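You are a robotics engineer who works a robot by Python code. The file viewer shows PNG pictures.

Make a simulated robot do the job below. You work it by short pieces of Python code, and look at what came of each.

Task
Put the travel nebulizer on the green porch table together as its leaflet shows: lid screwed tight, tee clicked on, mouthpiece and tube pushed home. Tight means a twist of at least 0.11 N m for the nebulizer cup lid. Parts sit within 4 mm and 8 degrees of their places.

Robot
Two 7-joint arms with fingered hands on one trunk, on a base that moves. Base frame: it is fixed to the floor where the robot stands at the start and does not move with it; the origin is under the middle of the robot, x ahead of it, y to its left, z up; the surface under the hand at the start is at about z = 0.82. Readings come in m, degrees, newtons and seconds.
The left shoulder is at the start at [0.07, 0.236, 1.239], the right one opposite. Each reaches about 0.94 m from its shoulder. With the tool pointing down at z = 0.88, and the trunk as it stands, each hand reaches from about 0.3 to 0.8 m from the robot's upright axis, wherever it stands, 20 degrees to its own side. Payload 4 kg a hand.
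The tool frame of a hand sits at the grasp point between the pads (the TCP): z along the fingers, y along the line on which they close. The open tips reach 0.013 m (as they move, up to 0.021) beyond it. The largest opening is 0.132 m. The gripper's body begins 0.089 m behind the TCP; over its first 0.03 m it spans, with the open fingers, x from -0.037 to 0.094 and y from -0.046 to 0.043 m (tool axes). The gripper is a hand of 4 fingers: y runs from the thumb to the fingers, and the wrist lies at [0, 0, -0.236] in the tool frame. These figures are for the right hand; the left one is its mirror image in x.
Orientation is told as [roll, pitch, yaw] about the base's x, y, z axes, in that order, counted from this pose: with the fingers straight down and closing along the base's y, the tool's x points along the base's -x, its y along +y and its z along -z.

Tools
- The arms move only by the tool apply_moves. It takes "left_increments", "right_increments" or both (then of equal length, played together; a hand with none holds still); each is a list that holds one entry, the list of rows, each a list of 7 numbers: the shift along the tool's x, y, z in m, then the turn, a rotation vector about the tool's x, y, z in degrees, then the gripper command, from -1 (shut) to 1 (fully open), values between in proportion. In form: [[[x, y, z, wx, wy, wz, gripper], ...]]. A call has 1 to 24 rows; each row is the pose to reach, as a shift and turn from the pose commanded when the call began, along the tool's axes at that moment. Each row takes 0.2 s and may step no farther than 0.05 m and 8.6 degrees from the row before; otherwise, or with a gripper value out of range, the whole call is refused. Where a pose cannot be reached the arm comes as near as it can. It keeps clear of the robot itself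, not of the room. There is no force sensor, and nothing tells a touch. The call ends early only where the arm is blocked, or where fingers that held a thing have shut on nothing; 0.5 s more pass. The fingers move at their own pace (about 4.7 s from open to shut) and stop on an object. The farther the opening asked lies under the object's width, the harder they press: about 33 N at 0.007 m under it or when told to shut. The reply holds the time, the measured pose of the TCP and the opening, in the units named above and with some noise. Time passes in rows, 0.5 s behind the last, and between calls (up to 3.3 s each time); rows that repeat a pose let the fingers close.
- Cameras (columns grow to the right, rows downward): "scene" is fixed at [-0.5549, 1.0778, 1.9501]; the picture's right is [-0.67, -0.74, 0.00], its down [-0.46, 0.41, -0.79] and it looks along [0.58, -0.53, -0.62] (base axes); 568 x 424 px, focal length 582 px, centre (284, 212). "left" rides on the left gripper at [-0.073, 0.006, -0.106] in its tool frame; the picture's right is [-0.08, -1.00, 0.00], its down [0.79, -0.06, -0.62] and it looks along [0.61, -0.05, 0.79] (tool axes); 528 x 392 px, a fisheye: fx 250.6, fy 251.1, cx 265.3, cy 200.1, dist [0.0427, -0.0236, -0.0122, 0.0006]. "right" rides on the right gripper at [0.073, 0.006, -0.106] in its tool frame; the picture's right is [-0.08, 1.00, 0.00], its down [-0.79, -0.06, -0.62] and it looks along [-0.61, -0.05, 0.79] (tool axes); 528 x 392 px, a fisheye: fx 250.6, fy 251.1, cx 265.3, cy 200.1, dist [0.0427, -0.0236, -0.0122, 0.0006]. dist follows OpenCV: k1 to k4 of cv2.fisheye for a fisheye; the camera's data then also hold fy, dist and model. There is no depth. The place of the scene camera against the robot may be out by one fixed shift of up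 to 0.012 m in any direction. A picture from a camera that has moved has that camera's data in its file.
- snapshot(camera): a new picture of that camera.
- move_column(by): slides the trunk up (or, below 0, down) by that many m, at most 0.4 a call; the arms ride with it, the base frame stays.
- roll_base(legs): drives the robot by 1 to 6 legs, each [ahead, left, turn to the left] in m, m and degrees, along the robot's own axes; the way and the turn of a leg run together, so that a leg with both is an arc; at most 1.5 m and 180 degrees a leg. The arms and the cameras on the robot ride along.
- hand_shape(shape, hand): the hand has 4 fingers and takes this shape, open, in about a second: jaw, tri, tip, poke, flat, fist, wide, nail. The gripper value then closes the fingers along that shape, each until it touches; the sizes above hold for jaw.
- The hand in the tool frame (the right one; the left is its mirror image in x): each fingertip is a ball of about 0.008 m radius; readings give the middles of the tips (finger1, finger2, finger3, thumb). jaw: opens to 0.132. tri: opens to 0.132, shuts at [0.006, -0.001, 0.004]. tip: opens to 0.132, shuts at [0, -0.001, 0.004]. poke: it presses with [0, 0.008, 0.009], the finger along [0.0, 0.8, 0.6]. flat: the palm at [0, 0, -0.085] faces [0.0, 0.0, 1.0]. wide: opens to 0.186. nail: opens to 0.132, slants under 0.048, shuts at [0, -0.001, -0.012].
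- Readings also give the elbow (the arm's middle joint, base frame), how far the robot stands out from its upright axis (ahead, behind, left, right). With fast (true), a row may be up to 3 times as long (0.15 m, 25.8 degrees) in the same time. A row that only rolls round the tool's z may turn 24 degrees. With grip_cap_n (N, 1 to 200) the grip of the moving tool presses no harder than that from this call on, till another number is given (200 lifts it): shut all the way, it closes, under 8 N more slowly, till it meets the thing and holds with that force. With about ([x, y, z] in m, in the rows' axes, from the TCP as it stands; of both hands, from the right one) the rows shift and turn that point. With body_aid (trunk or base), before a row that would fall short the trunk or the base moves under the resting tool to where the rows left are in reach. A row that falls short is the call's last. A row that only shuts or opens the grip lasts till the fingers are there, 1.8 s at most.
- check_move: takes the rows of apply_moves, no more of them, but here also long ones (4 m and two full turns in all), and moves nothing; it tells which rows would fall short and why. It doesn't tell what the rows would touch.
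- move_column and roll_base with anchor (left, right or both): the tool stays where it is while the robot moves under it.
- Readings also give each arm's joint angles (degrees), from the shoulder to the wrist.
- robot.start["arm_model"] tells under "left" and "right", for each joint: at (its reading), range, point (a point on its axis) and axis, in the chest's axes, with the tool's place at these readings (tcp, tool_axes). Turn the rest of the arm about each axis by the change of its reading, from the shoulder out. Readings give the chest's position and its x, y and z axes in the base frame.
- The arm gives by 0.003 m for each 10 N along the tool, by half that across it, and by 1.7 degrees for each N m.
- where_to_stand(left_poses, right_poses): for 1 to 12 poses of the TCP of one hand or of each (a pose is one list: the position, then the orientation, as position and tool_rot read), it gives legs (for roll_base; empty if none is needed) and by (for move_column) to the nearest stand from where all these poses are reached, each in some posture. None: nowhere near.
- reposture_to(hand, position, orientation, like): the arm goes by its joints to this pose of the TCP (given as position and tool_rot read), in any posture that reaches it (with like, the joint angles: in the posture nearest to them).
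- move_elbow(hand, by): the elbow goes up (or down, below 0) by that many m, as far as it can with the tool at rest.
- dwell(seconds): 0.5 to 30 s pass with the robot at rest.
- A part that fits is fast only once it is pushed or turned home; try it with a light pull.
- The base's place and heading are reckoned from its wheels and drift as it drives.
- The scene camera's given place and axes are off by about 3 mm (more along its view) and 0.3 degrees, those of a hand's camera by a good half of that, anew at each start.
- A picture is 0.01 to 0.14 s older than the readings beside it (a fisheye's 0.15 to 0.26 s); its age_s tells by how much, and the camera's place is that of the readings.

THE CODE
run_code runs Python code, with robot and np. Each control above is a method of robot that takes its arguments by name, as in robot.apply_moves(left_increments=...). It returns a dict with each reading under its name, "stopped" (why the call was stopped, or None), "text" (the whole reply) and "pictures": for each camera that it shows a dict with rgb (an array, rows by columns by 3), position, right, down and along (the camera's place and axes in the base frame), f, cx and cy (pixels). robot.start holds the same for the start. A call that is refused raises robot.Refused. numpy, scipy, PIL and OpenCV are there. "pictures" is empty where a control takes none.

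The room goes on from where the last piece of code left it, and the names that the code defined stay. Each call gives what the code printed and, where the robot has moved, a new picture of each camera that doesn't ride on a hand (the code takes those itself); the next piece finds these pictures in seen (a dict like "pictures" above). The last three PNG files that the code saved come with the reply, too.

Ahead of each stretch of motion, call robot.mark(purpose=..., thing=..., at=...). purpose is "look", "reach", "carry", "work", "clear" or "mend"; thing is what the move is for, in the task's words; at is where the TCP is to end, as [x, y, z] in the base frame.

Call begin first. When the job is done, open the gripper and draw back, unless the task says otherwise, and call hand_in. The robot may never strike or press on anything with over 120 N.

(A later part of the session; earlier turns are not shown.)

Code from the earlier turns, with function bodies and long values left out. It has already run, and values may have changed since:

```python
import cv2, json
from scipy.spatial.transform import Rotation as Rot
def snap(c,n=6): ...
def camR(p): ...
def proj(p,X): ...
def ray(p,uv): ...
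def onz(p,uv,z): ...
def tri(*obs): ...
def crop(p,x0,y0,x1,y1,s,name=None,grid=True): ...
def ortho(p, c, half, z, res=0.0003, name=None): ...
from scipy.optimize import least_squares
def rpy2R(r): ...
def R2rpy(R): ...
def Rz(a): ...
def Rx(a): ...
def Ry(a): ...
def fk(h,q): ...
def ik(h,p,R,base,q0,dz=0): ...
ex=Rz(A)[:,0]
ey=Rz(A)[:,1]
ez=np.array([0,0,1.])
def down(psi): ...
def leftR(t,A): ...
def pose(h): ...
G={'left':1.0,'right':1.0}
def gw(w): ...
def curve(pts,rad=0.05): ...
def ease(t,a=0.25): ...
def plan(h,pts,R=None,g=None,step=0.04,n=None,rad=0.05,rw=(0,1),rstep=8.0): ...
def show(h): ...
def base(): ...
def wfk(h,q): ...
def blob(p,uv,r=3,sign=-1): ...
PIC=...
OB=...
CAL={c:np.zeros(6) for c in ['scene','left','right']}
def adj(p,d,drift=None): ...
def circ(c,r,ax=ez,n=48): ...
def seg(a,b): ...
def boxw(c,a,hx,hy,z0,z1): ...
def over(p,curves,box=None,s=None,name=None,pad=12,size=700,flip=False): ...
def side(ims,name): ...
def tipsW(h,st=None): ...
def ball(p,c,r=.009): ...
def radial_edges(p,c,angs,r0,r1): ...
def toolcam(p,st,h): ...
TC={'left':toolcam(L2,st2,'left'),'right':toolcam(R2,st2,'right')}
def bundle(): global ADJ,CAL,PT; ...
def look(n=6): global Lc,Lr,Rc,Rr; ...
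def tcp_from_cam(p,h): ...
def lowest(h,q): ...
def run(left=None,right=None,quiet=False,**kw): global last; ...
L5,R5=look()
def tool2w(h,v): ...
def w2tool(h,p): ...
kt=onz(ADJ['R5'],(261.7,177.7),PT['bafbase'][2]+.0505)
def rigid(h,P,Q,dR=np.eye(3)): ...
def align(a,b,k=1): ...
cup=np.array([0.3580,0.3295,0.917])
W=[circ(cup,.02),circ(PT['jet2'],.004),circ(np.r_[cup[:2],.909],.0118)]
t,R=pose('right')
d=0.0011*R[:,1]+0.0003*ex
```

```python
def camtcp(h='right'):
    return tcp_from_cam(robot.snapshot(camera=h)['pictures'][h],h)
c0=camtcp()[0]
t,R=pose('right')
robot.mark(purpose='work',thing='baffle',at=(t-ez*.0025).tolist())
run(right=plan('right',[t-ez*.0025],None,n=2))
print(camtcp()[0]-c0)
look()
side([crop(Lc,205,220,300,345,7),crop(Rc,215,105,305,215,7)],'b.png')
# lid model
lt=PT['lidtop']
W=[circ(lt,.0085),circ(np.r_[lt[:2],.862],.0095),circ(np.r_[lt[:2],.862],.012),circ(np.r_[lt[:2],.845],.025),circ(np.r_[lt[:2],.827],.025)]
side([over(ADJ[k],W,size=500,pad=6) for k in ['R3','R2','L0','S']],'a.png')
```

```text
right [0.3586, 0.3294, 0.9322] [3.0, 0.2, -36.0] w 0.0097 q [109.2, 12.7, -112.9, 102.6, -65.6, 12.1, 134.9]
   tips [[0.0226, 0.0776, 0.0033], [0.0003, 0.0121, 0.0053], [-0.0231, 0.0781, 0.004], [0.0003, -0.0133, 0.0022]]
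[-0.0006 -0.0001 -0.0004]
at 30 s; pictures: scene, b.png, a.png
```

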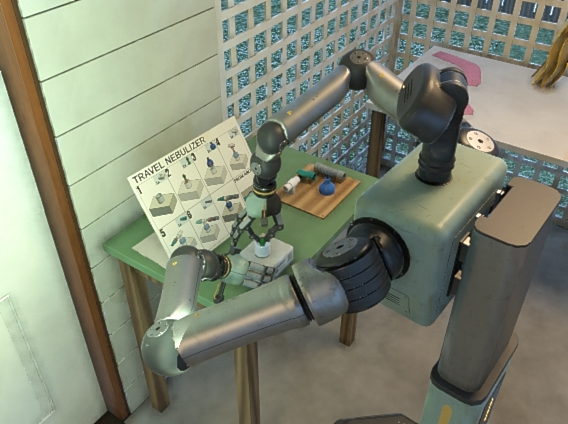

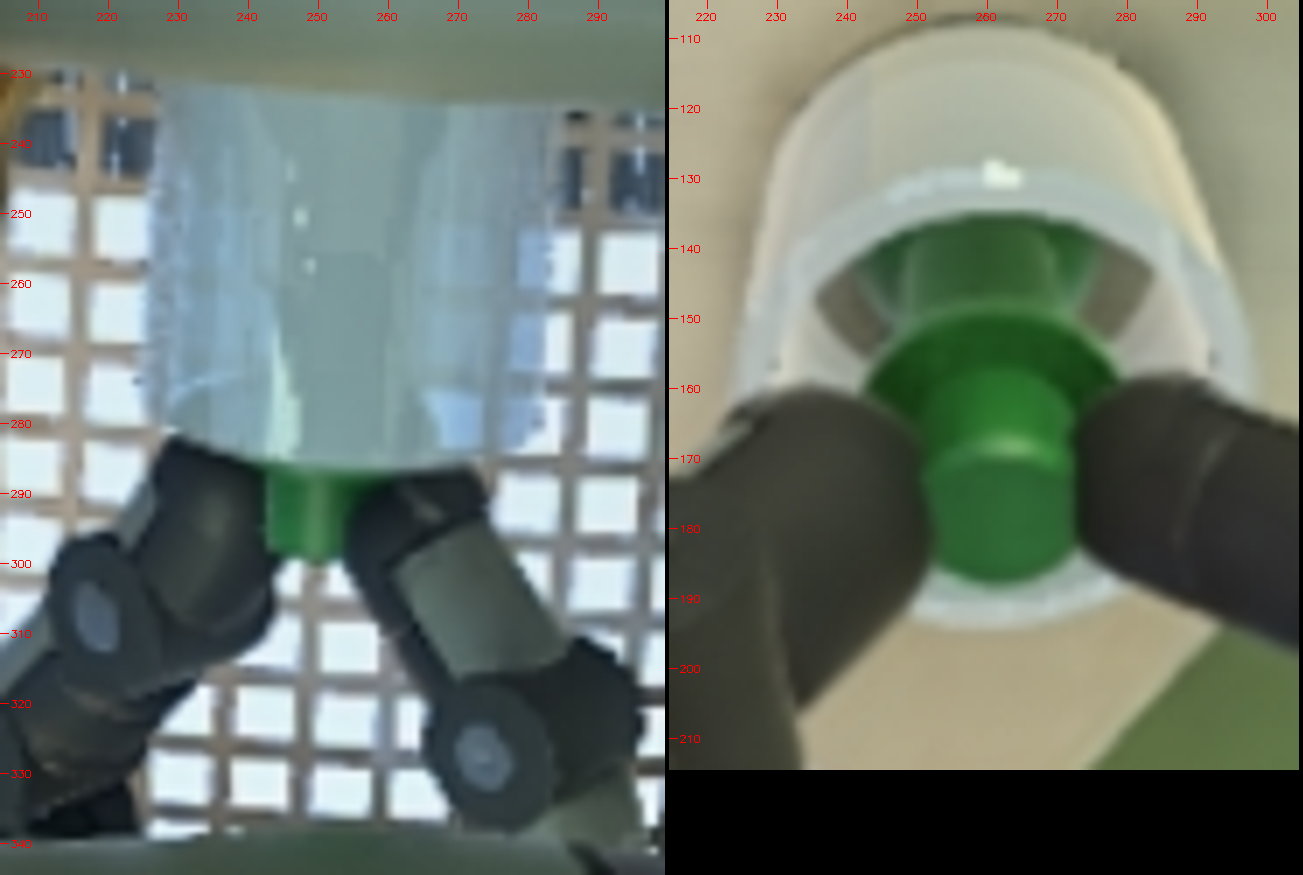

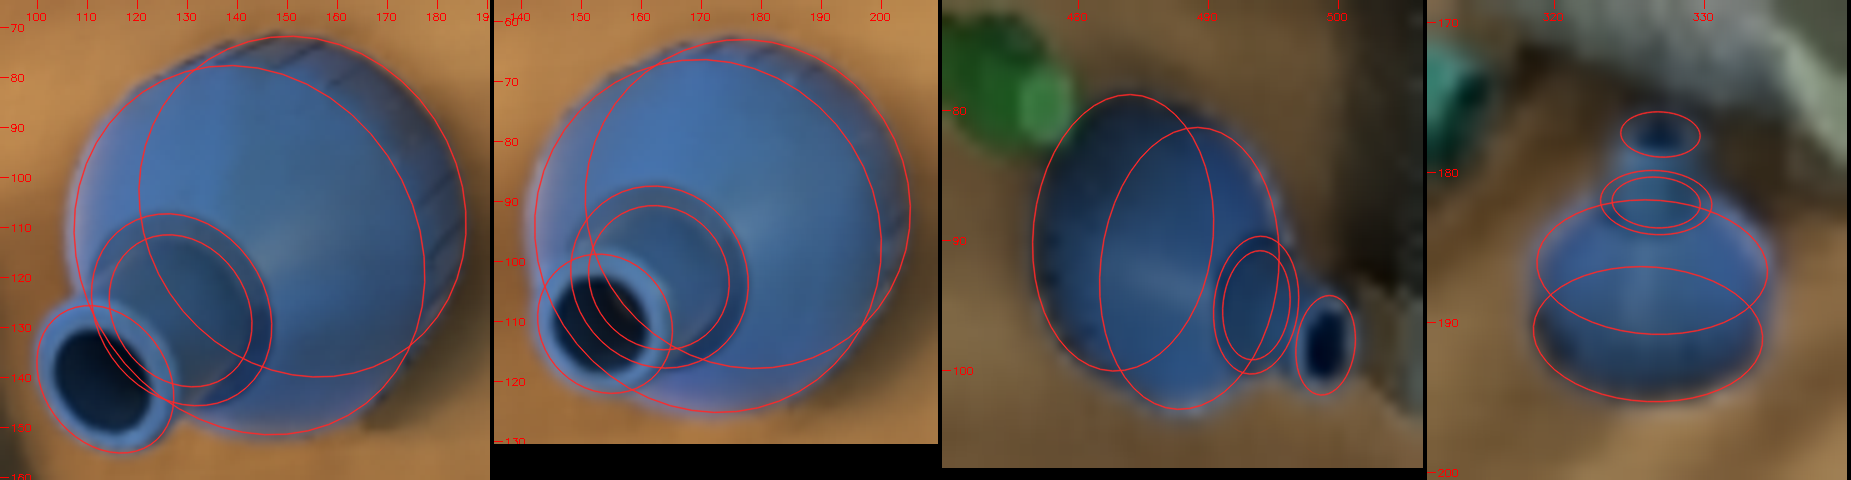

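```python
q=adj(TC['right'],CAL['right'])
def onx(q,uv,x):
    d=ray(q,uv); return q['position']+d*(x-q['position'][0])/d[0]
for n,uv,x in [('w50 thumb d',(169,188),.011),('w50 thumb m',(114,236),.012),('w50 f d',(363,174),.01),('w50 f m',(407,221),.011),('open th d',(116,195),.011),('open th m',(110,238),.012),('open f1 d',(423,132),.033),('open f1 m',(444,172),.034)]:
    print(n,onx(q,uv,x))
a=ortho(ADJ['R1'],(0.53,-0.045),0.135,0.8625,res=.0003)
b=ortho(ADJ['R2'],(0.53,-0.045),0.135,0.8625,res=.0003)
side([a,b],'a.png')
```

```text
w50 thumb d [ 0.011  -0.0406 -0.0182]
w50 thumb m [ 0.012  -0.0543 -0.0484]
w50 f d [ 0.01    0.0454 -0.0148]
w50 f m [ 0.011   0.0521 -0.047 ]
open th d [ 0.011  -0.0686 -0.0204]
open th m [ 0.012  -0.0557 -0.0494]
open f1 d [ 0.033   0.0671 -0.0205]
open f1 m [ 0.034   0.0564 -0.0513]
at 30 s; pictures: a.png
```

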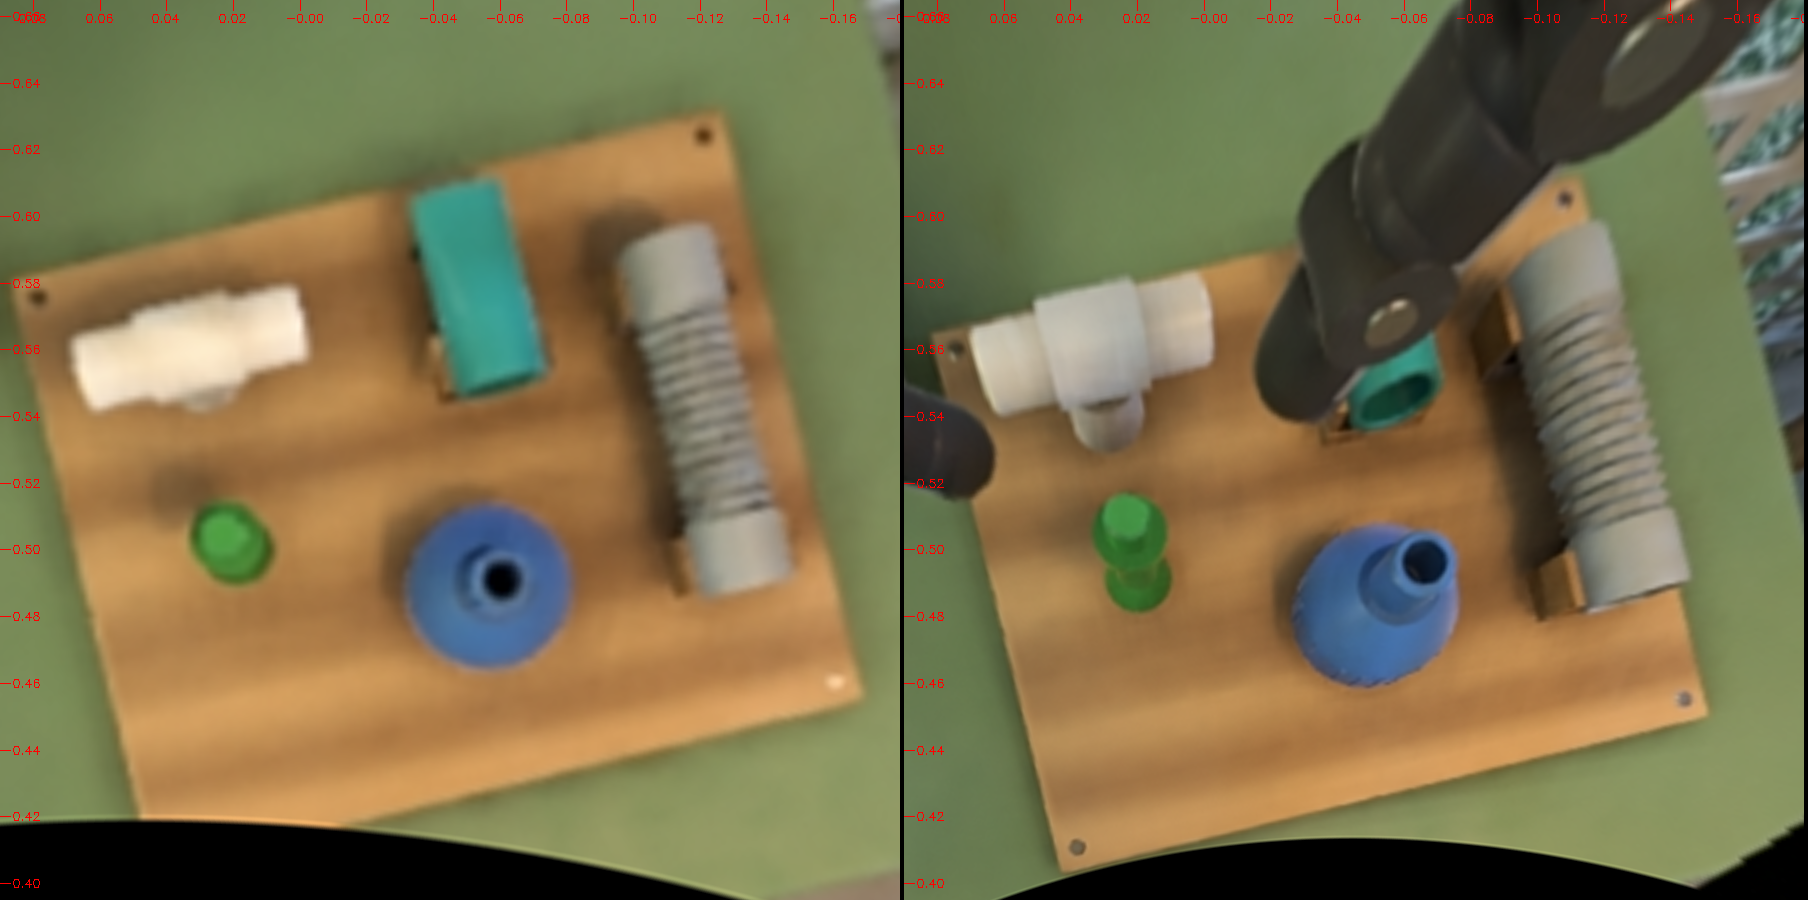

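```python
t,R=pose('right')
robot.mark(purpose='clear',thing='baffle',at=(t+ez*.05).tolist())
run(right=[[0,0,-.001,0,0,0,gw(.028)]]*2+plan('right',[t+ez*.05],None,gw(.028),n=4),quiet=True)
lid=PT['lidtop'].copy(); pre=np.r_[lid[:2],0.915]
robot.mark(purpose='reach',thing='nebulizer cup lid',at=[lid[0],lid[1],0.844])
last=robot.hand_shape(shape='jaw',hand='right')
rr=plan('right',[np.r_[lid[:2],0.985],pre],down(125),gw(.068),n=23,rad=.06)
c=robot.check_move(right_increments=[rr])['text']; print(c); assert 'every row' in c
run(right=rr)
L6,R6=look()
W=[circ(lid,.0085),circ(np.r_[lid[:2],.862],.012),circ(np.r_[lid[:2],.827],.025)]
side([over(Rc,W),crop(Lc,205,220,300,345,5)],'a.png'); crop(Rc,0,0,528,392,2,'c.png')
```

```text
every row is in reach
right fingertips at the last pose, as now bent (base frame): [[0.441, -0.122, 0.91], [0.431, -0.101, 0.909], [0.415, -0.084, 0.91], [0.55, -0.019, 0.91]]
right [0.4895, -0.0615, 0.9154] [0.1, -0.1, 125.0] w 0.0688 q [113.3, 51.8, -129.6, 86.4, -70.1, 15.3, -83.2]
   tips [[0.0229, 0.0415, 0.0049], [0.0, 0.0422, 0.0054], [-0.0228, 0.042, 0.0049], [-0.0006, -0.0438, 0.0036]]
at 38 s; pictures: scene, a.png, c.png
```

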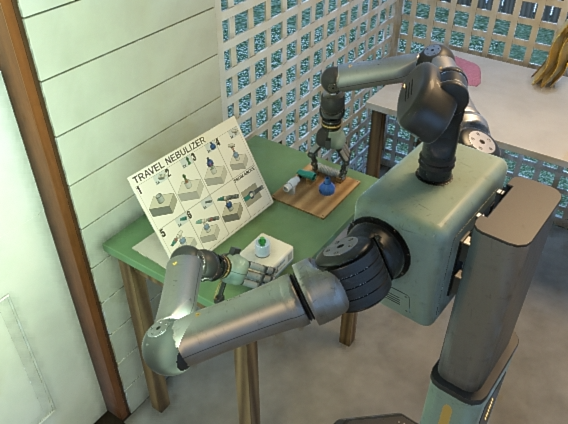

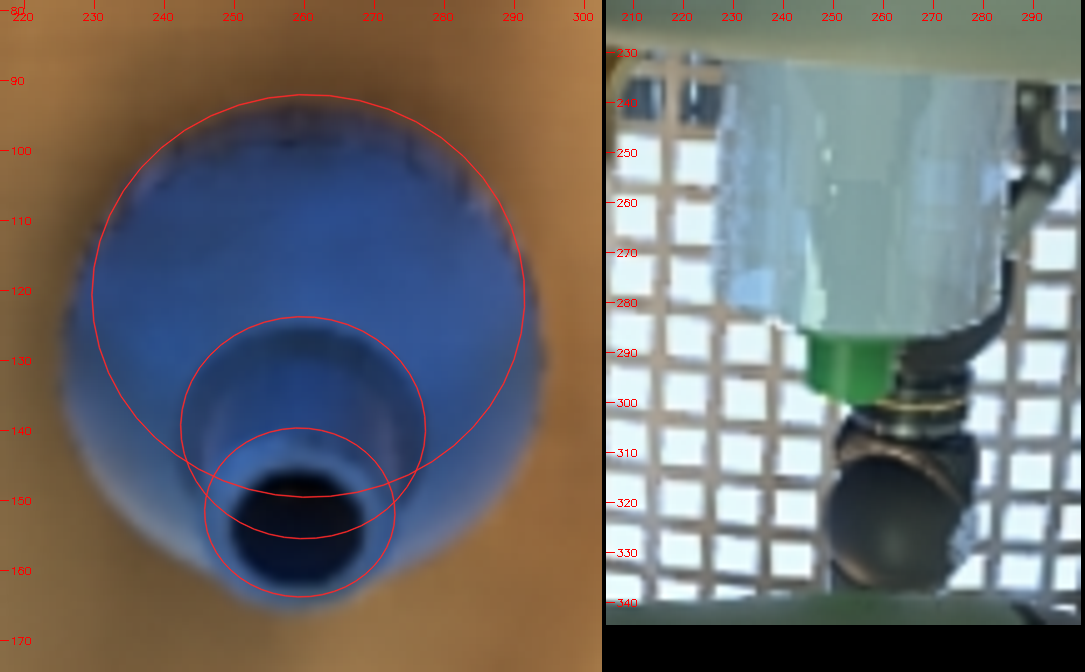

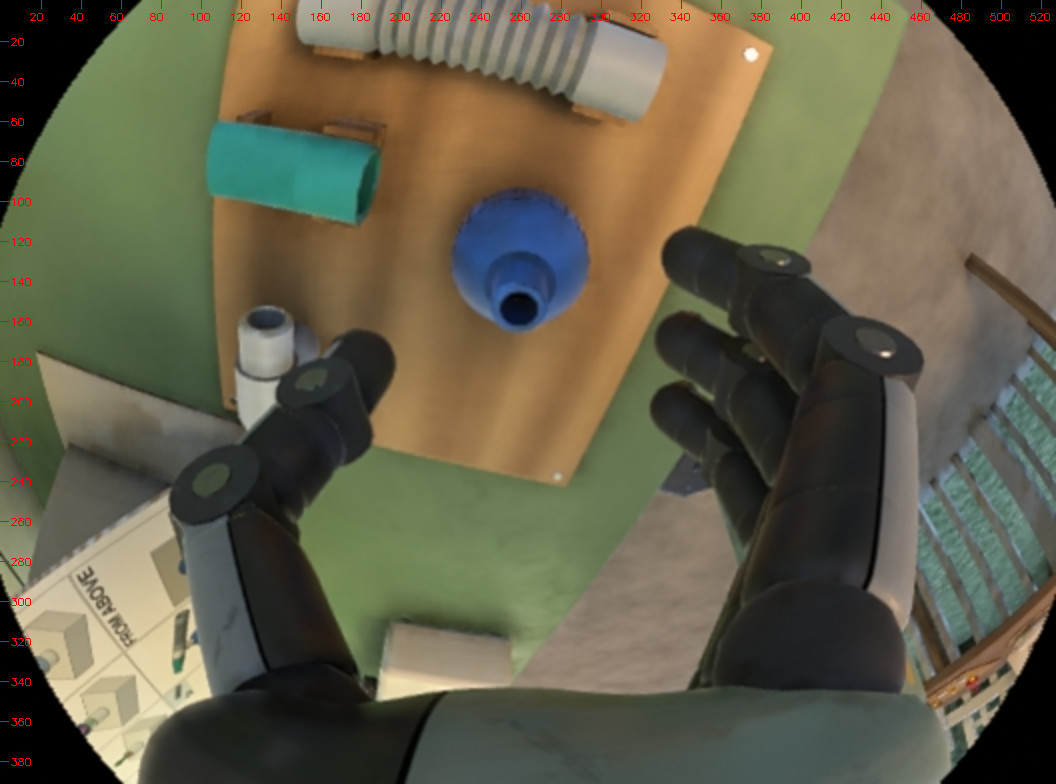

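```python
import io,contextlib
PIC['R6']=(R6,'right',1)
OB['lidtop']['R6']=(259.1,153.8); OB['screw_tube']['R6']=blob(R6,(375.3,27),5,1); OB['screw_nl']['R6']=blob(R6,(278.5,238),3,1)
print(OB['screw_tube']['R6'],OB['screw_nl']['R6'])
def qb():
    s=io.StringIO()
    with contextlib.redirect_stdout(s): bundle()
    print('\n'.join(l for l in s.getvalue().split('\n') if not l.startswith('[array')))
qb()
lid=PT['lidtop'].copy(); print(tcp_from_cam(R6,'right')[0])
Rg_=down(125); gLid=np.r_[lid[:2],0.8435]+Rg_[:,1]*0.0008
robot.mark(purpose='reach',thing='nebulizer cup lid',at=gLid.tolist())
run(right=plan('right',[gLid+ez*.035,gLid],Rg_,gw(.066),n=7))
L7,R7=look()
W=[circ(lid,.0085),circ(np.r_[lid[:2],.862],.012),circ(np.r_[lid[:2],.827],.025)]
over(Rc,W,box=(0,0,528,392),s=2,name='c.png'); print(w2tool('right',onz(Rc,blob(Rc,proj(Rc,lid),16),lid[2])))
```

```text
(np.float64(375.2), np.float64(26.8)) (np.float64(278.3), np.float64(237.9))
cal {'scene': array([-0.0055, -0.001 , -0.0005, -0.0004,  0.0044, -0.0044]), 'left': array([ 0.0016, -0.0009, -0.0021, -0.0016, -0.0002,  0.0034]), 'right': array([ 0.0016,  0.0021,  0.0037, -0.004 ,  0.0012, -0.0025])} drift [-0.0033  0.0046 -0.0036] r -4.0085302540069663e-05 rms 0.759540183352781
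screw_tee [0.5854 0.0874 0.8272] {}
screw_tube [ 0.4595 -0.1733  0.8284] {}
screw_nl [0.4067 0.0443 0.8282] {}
screw_far [ 0.6379 -0.1304  0.8284] {}
lidtop [ 0.4894 -0.0582  0.88  ] {}
baftop [0.5029 0.0222 0.8776] {}
cuptop [0.326  0.4073 0.9169] {}
jet [0.3264 0.4073 0.905 ] {}
teeL [0.5524 0.0665 0.8627] {}
leafR [0.5647 0.1077 0.8235] {}
leafL [0.4881 0.5221 0.8223] {'L0': (-0.5, -0.9)}
jet2 [0.3583 0.3289 0.9054] {}
cup2 [0.3577 0.33   0.9171] {}
bafbase [0.3584 0.3297 0.9455] {}

[ 0.4892 -0.0621  0.9153]
right [0.4884, -0.0572, 0.8439] [-0.3, 0.2, 124.8] w 0.0663 q [103.2, 51.6, -127.0, 84.4, -63.9, 10.1, -82.8]
   tips [[0.0231, 0.0403, 0.0049], [0.0006, 0.0407, 0.005], [-0.0227, 0.0414, 0.0049], [0.0, -0.0434, 0.0039]]
[ 0.0044 -0.0009 -0.0361]
at 40 s; pictures: scene, c.png
```

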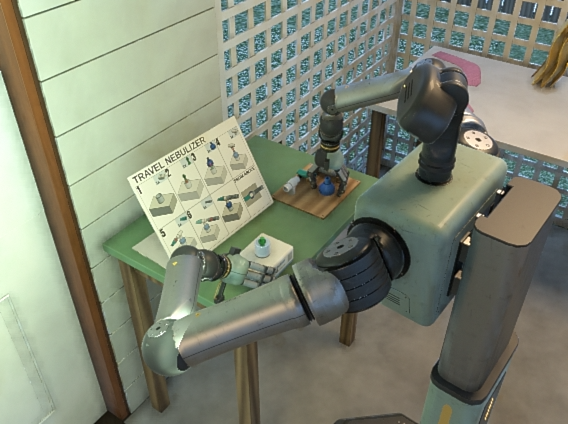

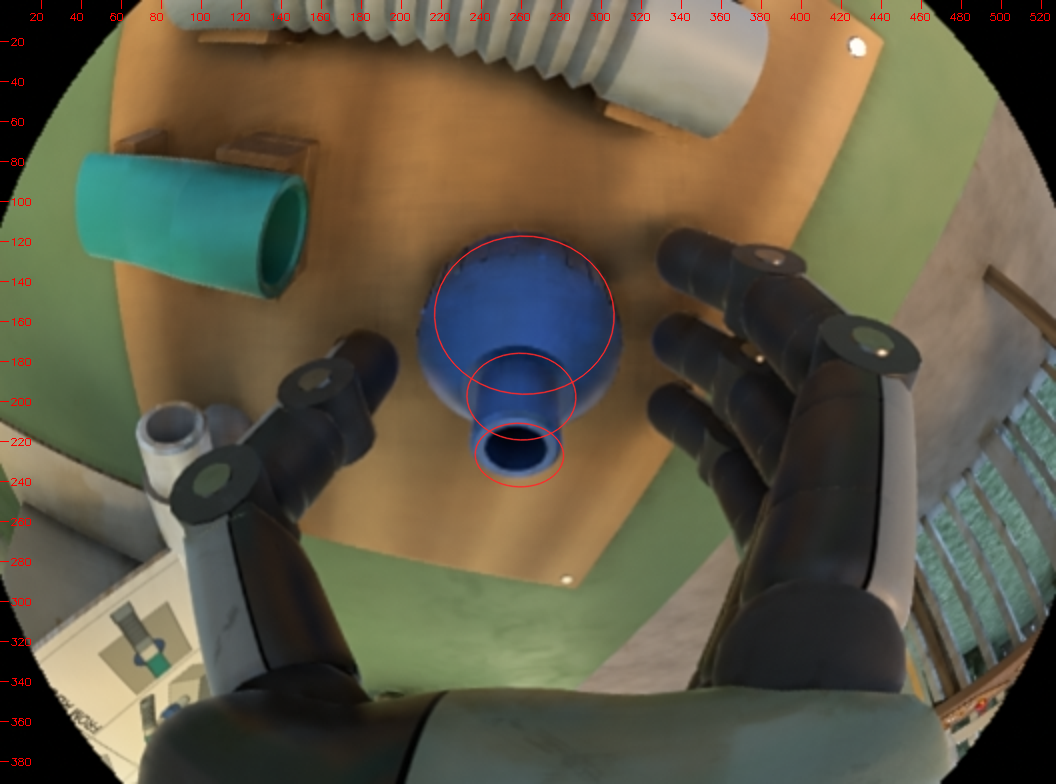

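```python
def darkc(p,uv,r,thr=.5):
    g=p['rgb'].astype(float).mean(2); x0,y0=int(uv[0]),int(uv[1]); w=cv2.resize(g[y0-r:y0+r+1,x0-r:x0+r+1],None,fx=4,fy=4,interpolation=cv2.INTER_CUBIC)
    m=(w<w.min()+thr*(np.percentile(w,75)-w.min())).astype(np.uint8); n,lab=cv2.connectedComponents(m); mm=lab==lab[4*r+2,4*r+2]; yy,xx=np.nonzero(mm)
    return (x0-r+(xx.mean()+.5)/4-.5,y0-r+(yy.mean()+.5)/4-.5),(np.ptp(xx)/4,np.ptp(yy)/4)
print(darkc(R7,(258,223),20))
PIC['R7']=(R7,'right',1)
OB['lidtop']['R7']=darkc(R7,(258,223),20)[0]; OB['screw_tube']['R7']=blob(R7,(428,23),7,1); OB['screw_nl']['R7']=blob(R7,(283,289),4,1)
assert np.linalg.norm(np.array(OB['lidtop']['R7'])-[258,223.3])<1.5
qb()
def intool(k,X,h='right'):
    q=adj(TC[h],CAL[h]); p=ADJ[k] if isinstance(k,str) else k; return q['position']+camR(q)@camR(p).T@(X-p['position'])
lid=PT['lidtop'].copy(); v=intool('R7',np.r_[lid[:2],.839]); print('lid in tool',v)
assert abs(v[0])<.005 and abs(v[1])<.004
robot.mark(purpose='reach',thing='nebulizer cup lid',at=[lid[0],lid[1],0.8435])
d=[float(v[0]),float(v[1]+.001),0.0005,0,0,0]
run(right=[d+[gw(.066)]]+[d+[-1]]*2,grip_cap_n=14)
L8,R8=look()
crop(Rc,150,90,400,270,4,'a.png')
```

```text
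((np.float64(257.47457903474447), np.float64(223.59849697616505)), (np.float64(30.75), np.float64(21.5)))
cal {'scene': array([-0.005 , -0.0012, -0.0002, -0.0006,  0.004 , -0.0038]), 'left': array([ 0.0016, -0.0008, -0.0021, -0.0013, -0.0003,  0.0032]), 'right': array([ 0.0015,  0.0021,  0.0036, -0.0043,  0.0021, -0.0024])} drift [-0.0033  0.0044 -0.0034] r -5.059109720634146e-05 rms 0.7579270503070016
screw_tee [0.5855 0.0877 0.827 ] {}
screw_tube [ 0.4596 -0.1734  0.8276] {}
screw_nl [0.4067 0.0445 0.8278] {}
screw_far [ 0.6383 -0.1304  0.8277] {}
lidtop [ 0.4897 -0.0583  0.8791] {}
baftop [0.503  0.0224 0.8773] {}
cuptop [0.3261 0.4074 0.9169] {}
jet [0.3264 0.4074 0.9049] {}
teeL [0.5526 0.0667 0.8625] {}
leafR [0.5648 0.1079 0.8234] {}
leafL [0.4881 0.5223 0.8224] {'L0': (-0.5, -0.9)}
jet2 [0.3582 0.329  0.9054] {}
cup2 [0.3577 0.3301 0.917 ] {}
bafbase [0.3584 0.3297 0.9454] {}

lid in tool [ 0.0021 -0.0013  0.0058]
right [0.4898, -0.059, 0.8422] [-0.1, 0.5, 124.9] w 0.039 q [103.0, 51.4, -127.1, 83.7, -63.7, 10.3, -83.2]
   tips [[0.023, 0.0188, 0.0056], [-0.0002, 0.0312, 0.0048], [-0.0229, 0.0219, 0.0049], [0.0, -0.0323, 0.0038]]
at 43 s; pictures: scene, a.png
```

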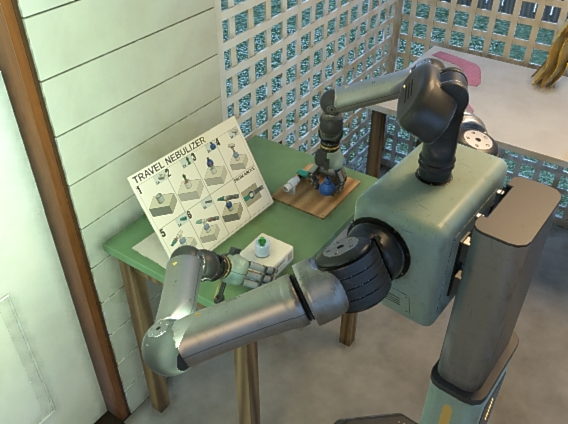

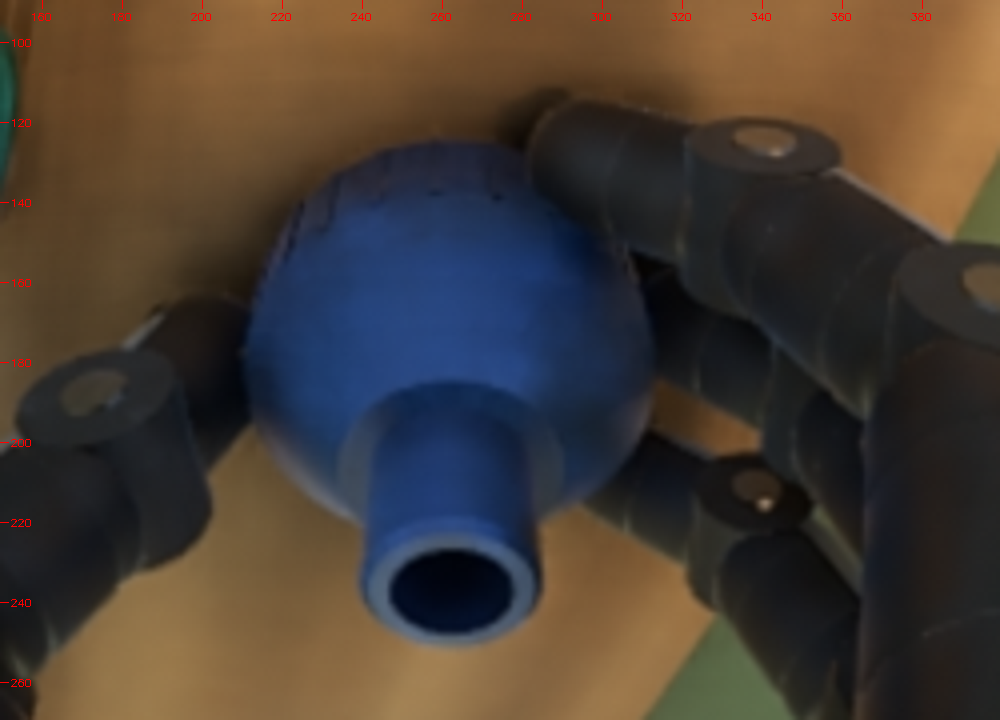

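```python
t,R=pose('right'); tgt=np.r_[cup[:2]+.001*ex[:2],0.958]
robot.mark(purpose='carry',thing='nebulizer cup lid',at=[cup[0],cup[1],0.925])
rr=plan('right',[np.r_[t[:2],0.985],np.r_[tgt[:2],0.985],tgt],down(255),n=24,rad=.065,rw=(0.2,1))
c=robot.check_move(right_increments=[rr])['text']; print(c); assert 'every row' in c
run(right=rr); show('left')
L9,R9=look()
side([crop(Lc,185,225,325,350,6),crop(Rc,190,90,330,265,5)],'a.png')
```

```text
every row is in reach
right fingertips at the last pose, as now bent (base frame): [[0.385, 0.347, 0.956], [0.391, 0.321, 0.955], [0.376, 0.301, 0.955], [0.33, 0.338, 0.958]]
right [0.3598, 0.3298, 0.9599] [0.0, 0.2, -105.3] w 0.0393 q [116.4, 9.1, -117.4, 100.6, -62.6, 21.2, -154.9]
   tips [[0.023, 0.0188, 0.0056], [-0.0002, 0.0312, 0.0048], [-0.0229, 0.0219, 0.0049], [0.0004, -0.0323, 0.0044]]
left [0.3484, 0.3748, 0.8544] [1.6, 50.0, 104.0] w 0.1134 q [58.7, 49.5, -79.3, 105.1, -42.5, 9.3, -39.2]
   tips [[-0.0234, 0.0607, 0.0073], [0.0002, 0.0644, 0.0061], [0.0231, 0.0603, 0.007], [0.0, -0.0621, 0.0047]]
at 48 s; pictures: scene, a.png
```

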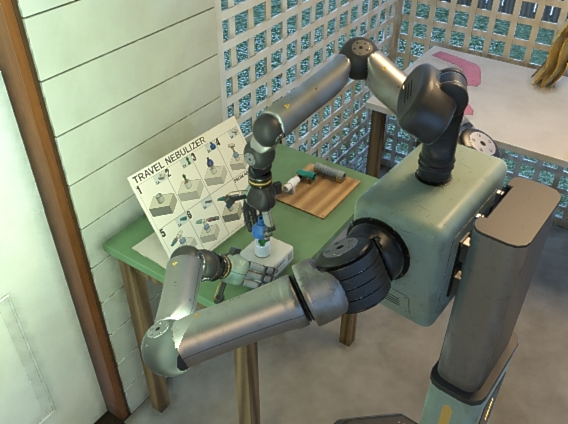

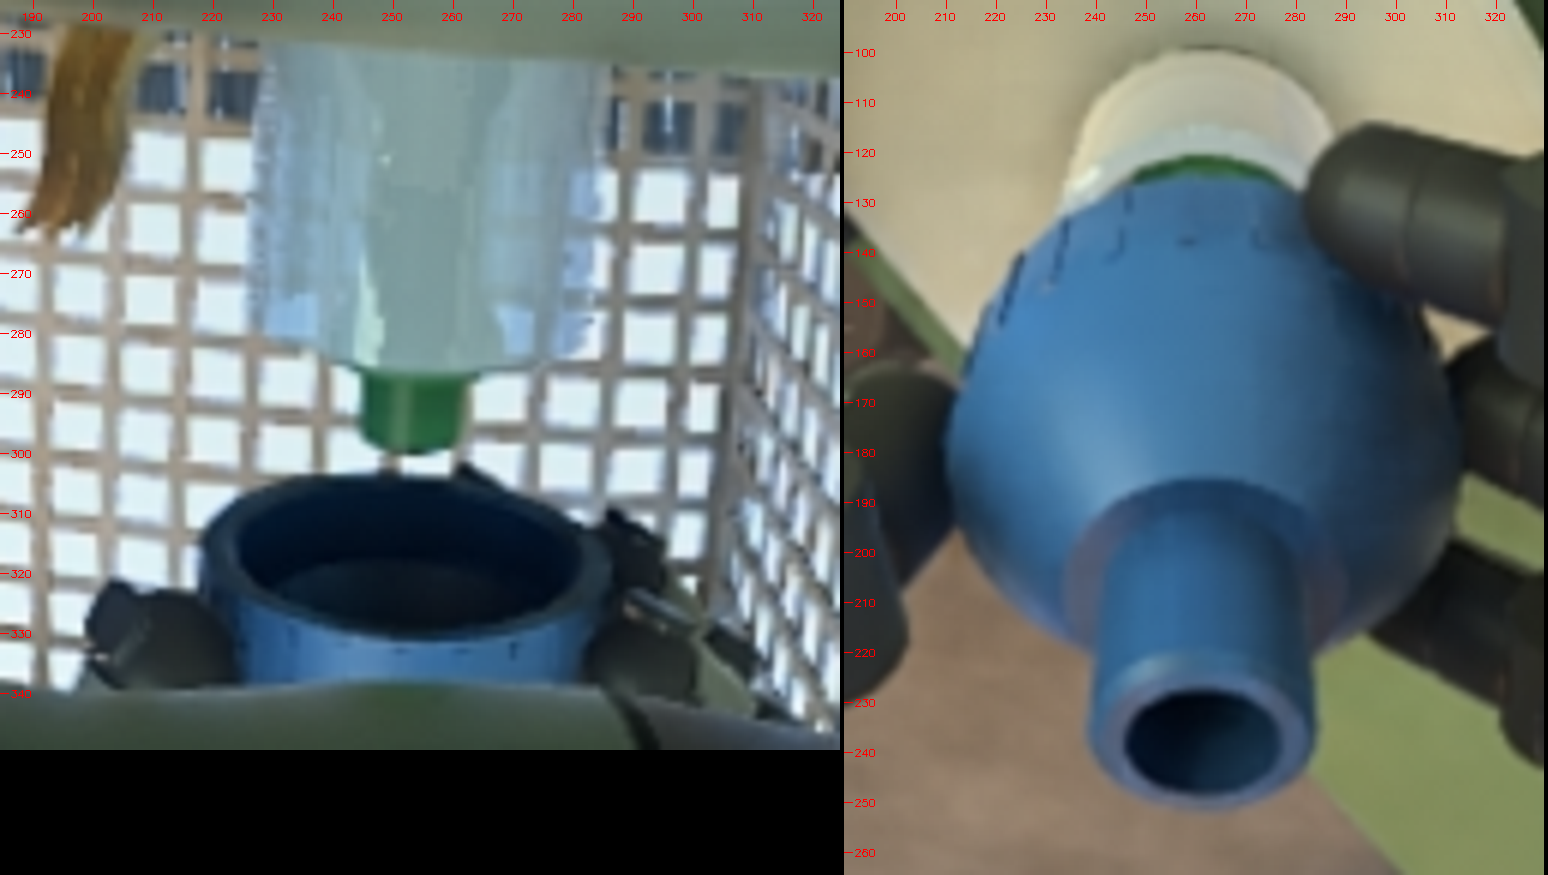

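```python
def cdist(p,c,r,ax,pts):
    uv=proj(p,circ(c,r,ax,181)); a,b=uv[:-1],uv[1:]; out=[]; m=proj(p,c)
    for q in np.array(pts,float):
        t=np.clip(((q-a)*(b-a)).sum(1)/((b-a)**2).sum(1),0,1); P=a+t[:,None]*(b-a); d=np.linalg.norm(P-q,axis=1); i=d.argmin()
        out.append(d[i]*np.sign((q-P[i])@(P[i]-m)))
    return np.array(out)
def axv(a,b): v=np.array([a,b,1.]); return v/np.linalg.norm(v)
def f(x):
    c=x[:3]; ax=axv(*x[3:5]); r,ri,H,hs,rs=x[5:10]; z0=x[10]; c0=np.r_[lid[:2],z0]
    res=[cdist(Lc,c,r,ax,[(217.7,317.5),(286.3,319.5),(252,303.3),(252,331.3)]),cdist(Lc,c,ri,ax,[(224.3,316),(281,318.5),(252,305.5),(252,329)]),
      cdist(Rc,c,r,ax,[(261,123.7)]),cdist(Rc,c+ax*hs,rs,ax,[(233.8,206),(290.3,206),(261.5,185.3)]),proj(Rc,c+ax*H)-[261.7,238],
      proj(ADJ['R7'],c0+ez*H)-OB['lidtop']['R7'],cdist(ADJ['R7'],c0,r,ez,[(260,115.3)]),cdist(ADJ['R7'],c0+ez*hs,rs,ez,[(259,172.3)]),[(z0-.827)*1000]]
    return np.concatenate(res)
s=least_squares(f,[.359,.33,.945,0,0,.025,.02,.052,.035,.012,.827],x_scale=[.001]*3+[.02]*2+[.001]*6,diff_step=None); print(s.x,s.fun.round(1))
lc=s.x[:3]; lax=axv(*s.x[3:5]); print('tilt ex,ey',np.degrees(lax@ex),np.degrees(lax@ey),'in tool',intool(Rc,lc))
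def g(x):
    c=x[:3]
    return np.concatenate([cdist(Lc,c,x[3],ez,[(226.3,277),(283.5,280),(255,286.7)]),cdist(Rc,c,x[3],ez,[(261.5,114.3)]),cdist(Rc,np.r_[c[:2],.877],x[3]-.001,ez,[(261.5,98.7)])*.5,[proj(Rc,np.r_[c[:2],.89])[0]-262.3,proj(Lc,np.r_[c[:2],.93])[0]-253.2,(x[3]-.0205)*1000]])
s2=least_squares(g,[.359,.33,.917,.02],x_scale=.001); print(s2.x,s2.fun.round(1))
W=[circ(lc,s.x[5],lax),circ(lc+lax*s.x[7],.0085,lax),circ(s2.x[:3],s2.x[3])]
side([over(Lc,W,size=500),over(Rc,W,size=600),crop(R7,200,105,320,245,5)],'a.png')
```

```text
[ 0.3601  0.3283  0.9474 -0.0016 -0.0032  0.0257  0.0215  0.0515  0.034   0.0123  0.8274] [ 0.8  0.2  0.2 -0.3 -0.5  0.4 -0.1  0.3 -0.2  0.1 -0.1 -0.1 -0.   0.1 -0.  -0.1 -0.4  0.1  0.4]
tilt ex,ey -0.13273510667804284 -0.15819358952620433 in tool [-0.0009 -0.      0.0127]
[0.3598 0.3282 0.9169 0.0207] [-0.2  0.9  0.1 -0.5 -0.1  0.9  0.   0.2]
at 48 s; pictures: a.png
```

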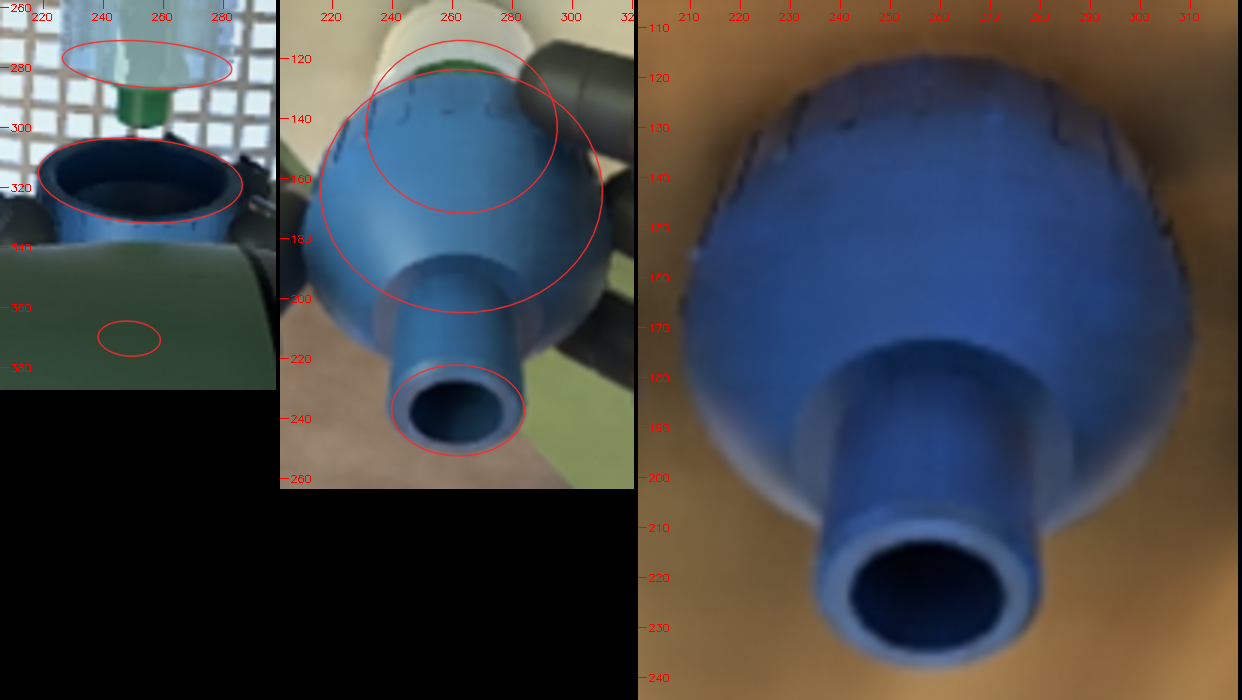

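```python
cup=s2.x[:3].copy(); c0=camtcp()[0]; t,R=pose('right'); d=np.array([cup[0]-lc[0],cup[1]-lc[1],0])
robot.mark(purpose='carry',thing='nebulizer cup lid',at=(t+d-ez*.036).tolist())
def wrows(h,ds,g=None):
    R=pose(h)[1]; return [[*map(float,R.T@np.array(x)),0,0,0,G[h] if g is None else g] for x in ds]
run(right=wrows('right',[d-ez*z for z in [.005,.013,.020,.025,.028,.030,.032,.034,.036]]))
print(camtcp()[0]-c0)
look()
side([crop(Lc,185,225,325,350,6),crop(Rc,190,90,330,265,5)],'a.png')
```

```text
right [0.3592, 0.3297, 0.9281] [0.0, 0.3, -105.2] w 0.0393 q [112.8, 8.4, -119.2, 100.0, -60.7, 17.6, -154.9]
   tips [[0.0234, 0.0182, 0.0051], [-0.0002, 0.0312, 0.0048], [-0.023, 0.0211, 0.0038], [0.0001, -0.0326, 0.0038]]
[-0.0002  0.0001 -0.0337]
at 51 s; pictures: scene, a.png
```

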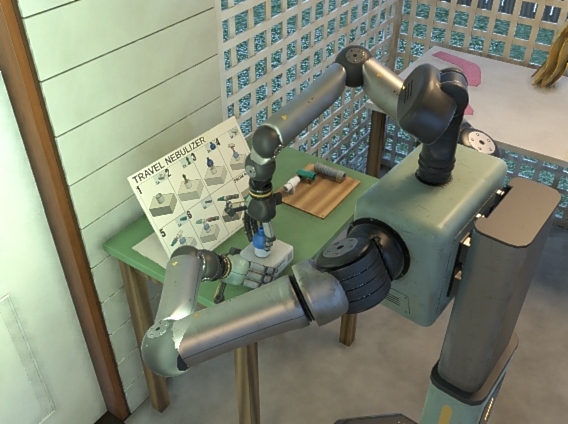

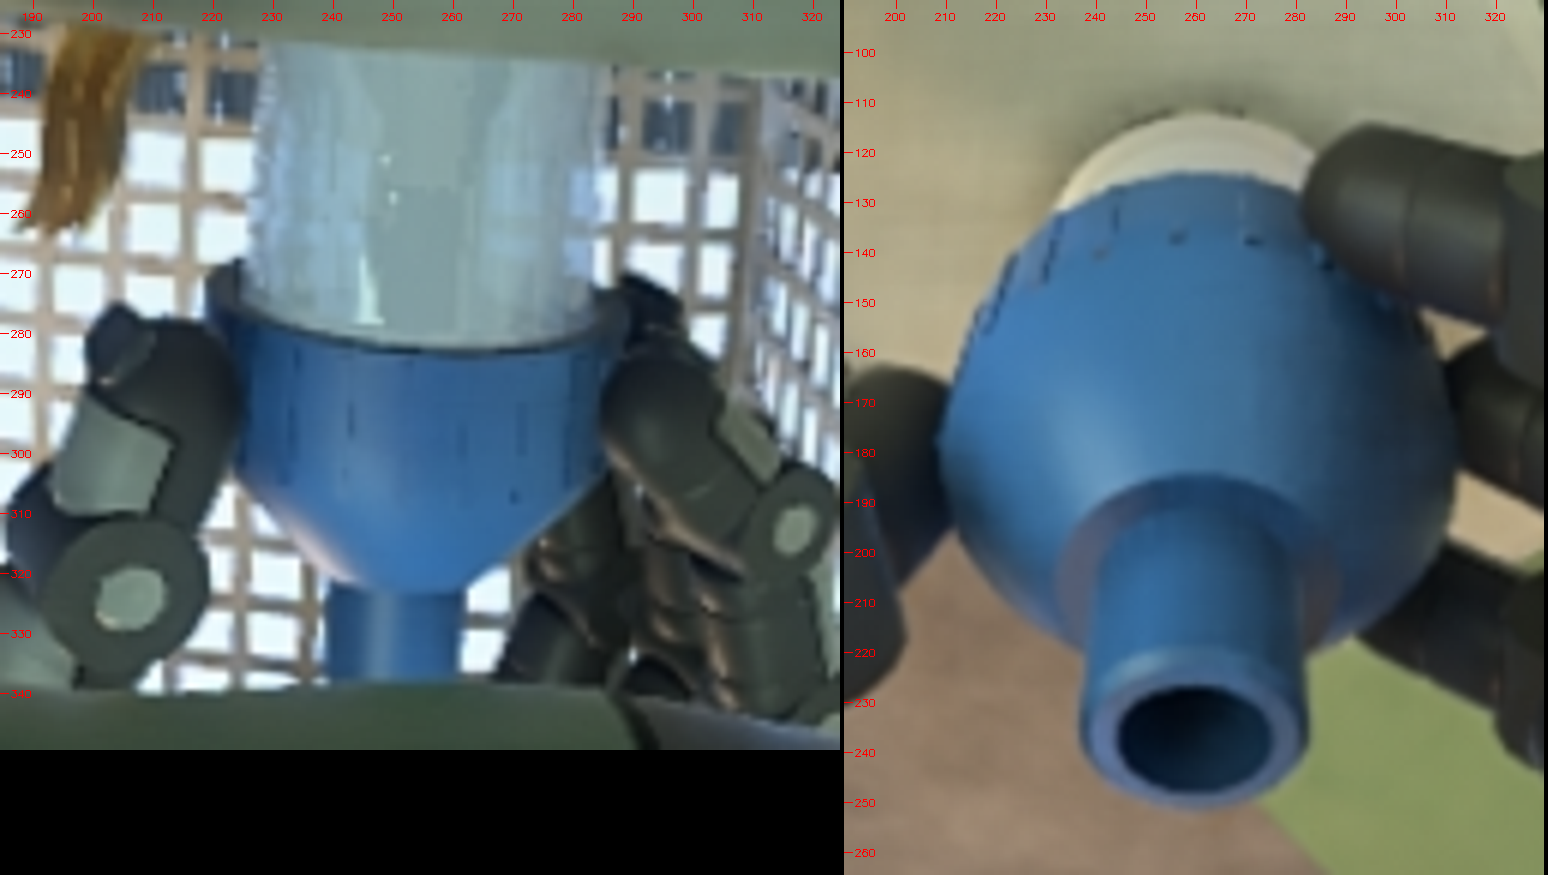

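```python
def lidedge(p):
    a=p['rgb'].astype(float); col=a[255:300,250:260,0].mean(1); th=(col[:3].mean()+col.min())/2; i=np.argmax(col<th); return 255+i-1+(col[i-1]-th)/(col[i-1]-col[i])
HIST=[(0,Lc,Rc)]
print('edge',lidedge(Lc))
def twist(deg,dz,n):
    y0=last['right_tool_rot'][2]
    rows=[[0,0,dz*(i+1)/n,0,0,deg*(i+1)/n,G['right']] for i in range(n)]
    run(right=rows,about=[-0.0009,-0.0004,0.0]); look()
    HIST.append((HIST[-1][0]+deg,Lc,Rc))
    print('total',HIST[-1][0],'turned',round((y0-last['right_tool_rot'][2])%360,1),'edge',round(lidedge(Lc),2),'cam tcp',camtcp()[0]); show('left')
    side([crop(Lc,185,225,325,350,6),crop(Rc,190,90,330,265,5)],'a.png')
robot.mark(purpose='work',thing='nebulizer cup lid',at=[cup[0],cup[1],0.923])
try: twist(150,.0013,10)
except robot.Refused as e: print(e)
```

```text
edge 282.2466145833333
right [0.3586, 0.3279, 0.9252] [0.0, -0.1, 105.3] w 0.0383 q [105.8, 11.2, -110.3, 98.3, -70.8, 12.8, -9.2]
   tips [[0.0234, 0.0182, 0.0051], [-0.0002, 0.0312, 0.0048], [-0.023, 0.0211, 0.0038], [-0.0004, -0.032, 0.0041]]
total 150 turned 149.5 edge 280.49 cam tcp [0.3592 0.3267 0.9251]
left [0.3484, 0.3748, 0.8545] [1.7, 49.8, 104.0] w 0.1134 q [58.7, 49.5, -79.3, 104.9, -42.4, 9.3, -39.3]
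   tips [[-0.0234, 0.0607, 0.0073], [0.0002, 0.0644, 0.0061], [0.0231, 0.0603, 0.007], [0.0, -0.0621, 0.0047]]
at 53 s; pictures: scene, a.png
```

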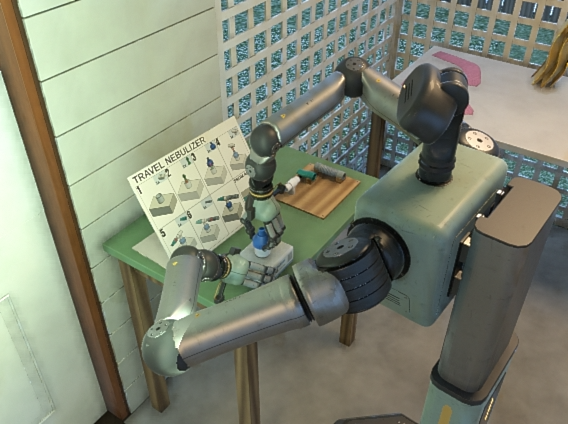

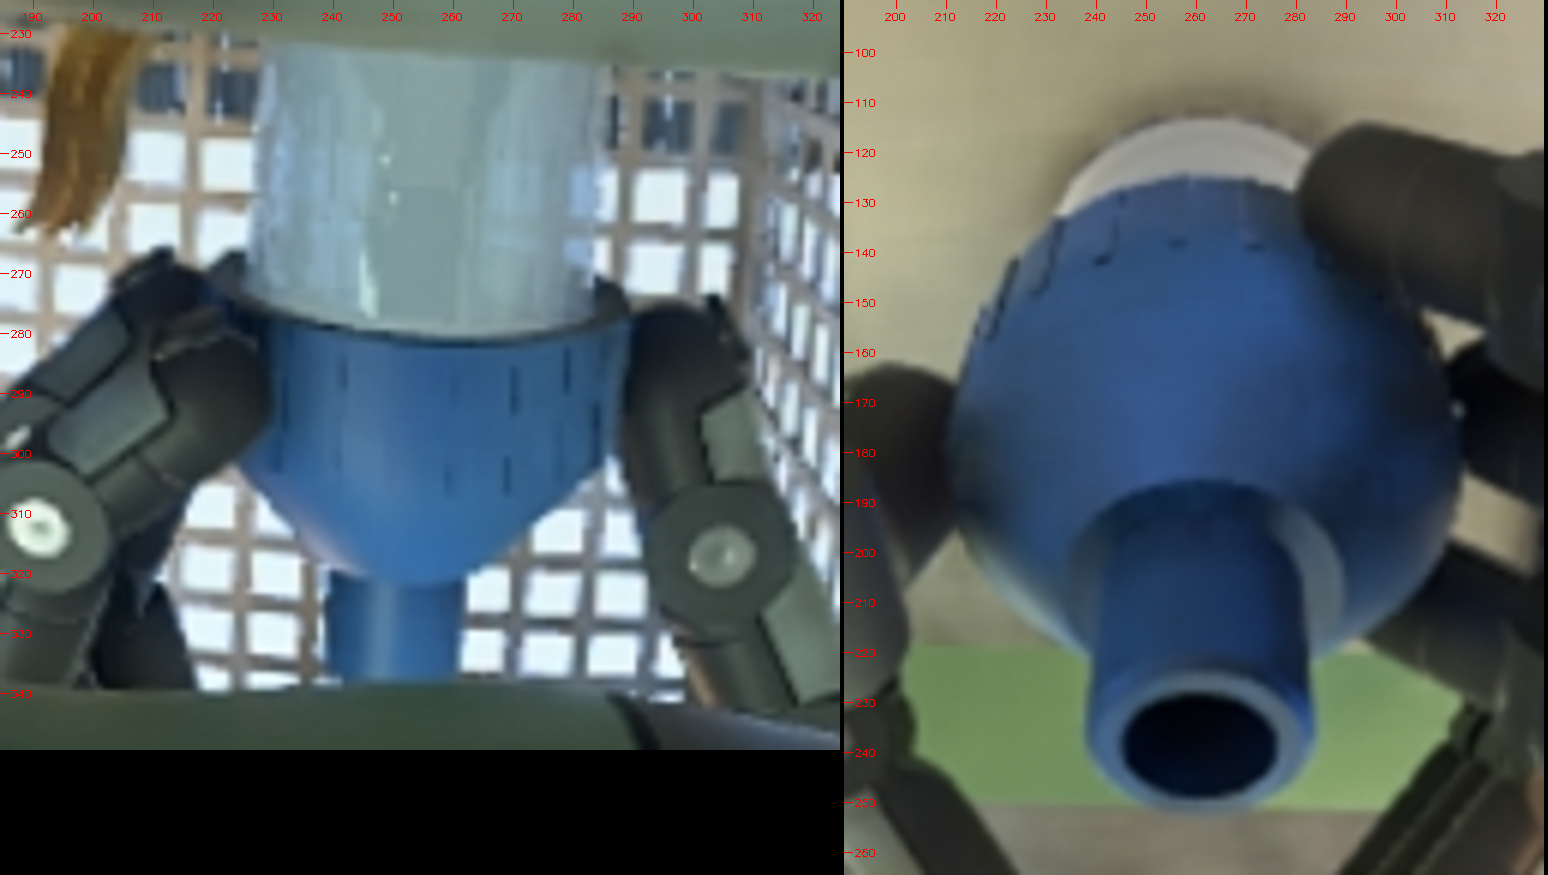

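```python
twist(120,.001,8)
```

```text
right [0.3573, 0.3298, 0.9252] [0.2, 0.3, -14.8] w 0.0383 q [105.6, 11.2, -110.1, 98.4, -70.6, 12.7, 111.0]
   tips [[0.0234, 0.0182, 0.0051], [-0.0002, 0.0312, 0.0048], [-0.023, 0.0211, 0.0038], [-0.0004, -0.032, 0.0041]]
total 270 turned 120.1 edge 279.01 cam tcp [0.3575 0.3297 0.9238]
left [0.3484, 0.3748, 0.8545] [1.6, 50.0, 104.0] w 0.1134 q [58.7, 49.5, -79.3, 104.9, -42.4, 9.3, -39.3]
   tips [[-0.0234, 0.0607, 0.0073], [0.0002, 0.0644, 0.0061], [0.0231, 0.0603, 0.007], [0.0, -0.0621, 0.0047]]
at 55 s; pictures: scene, a.png
```

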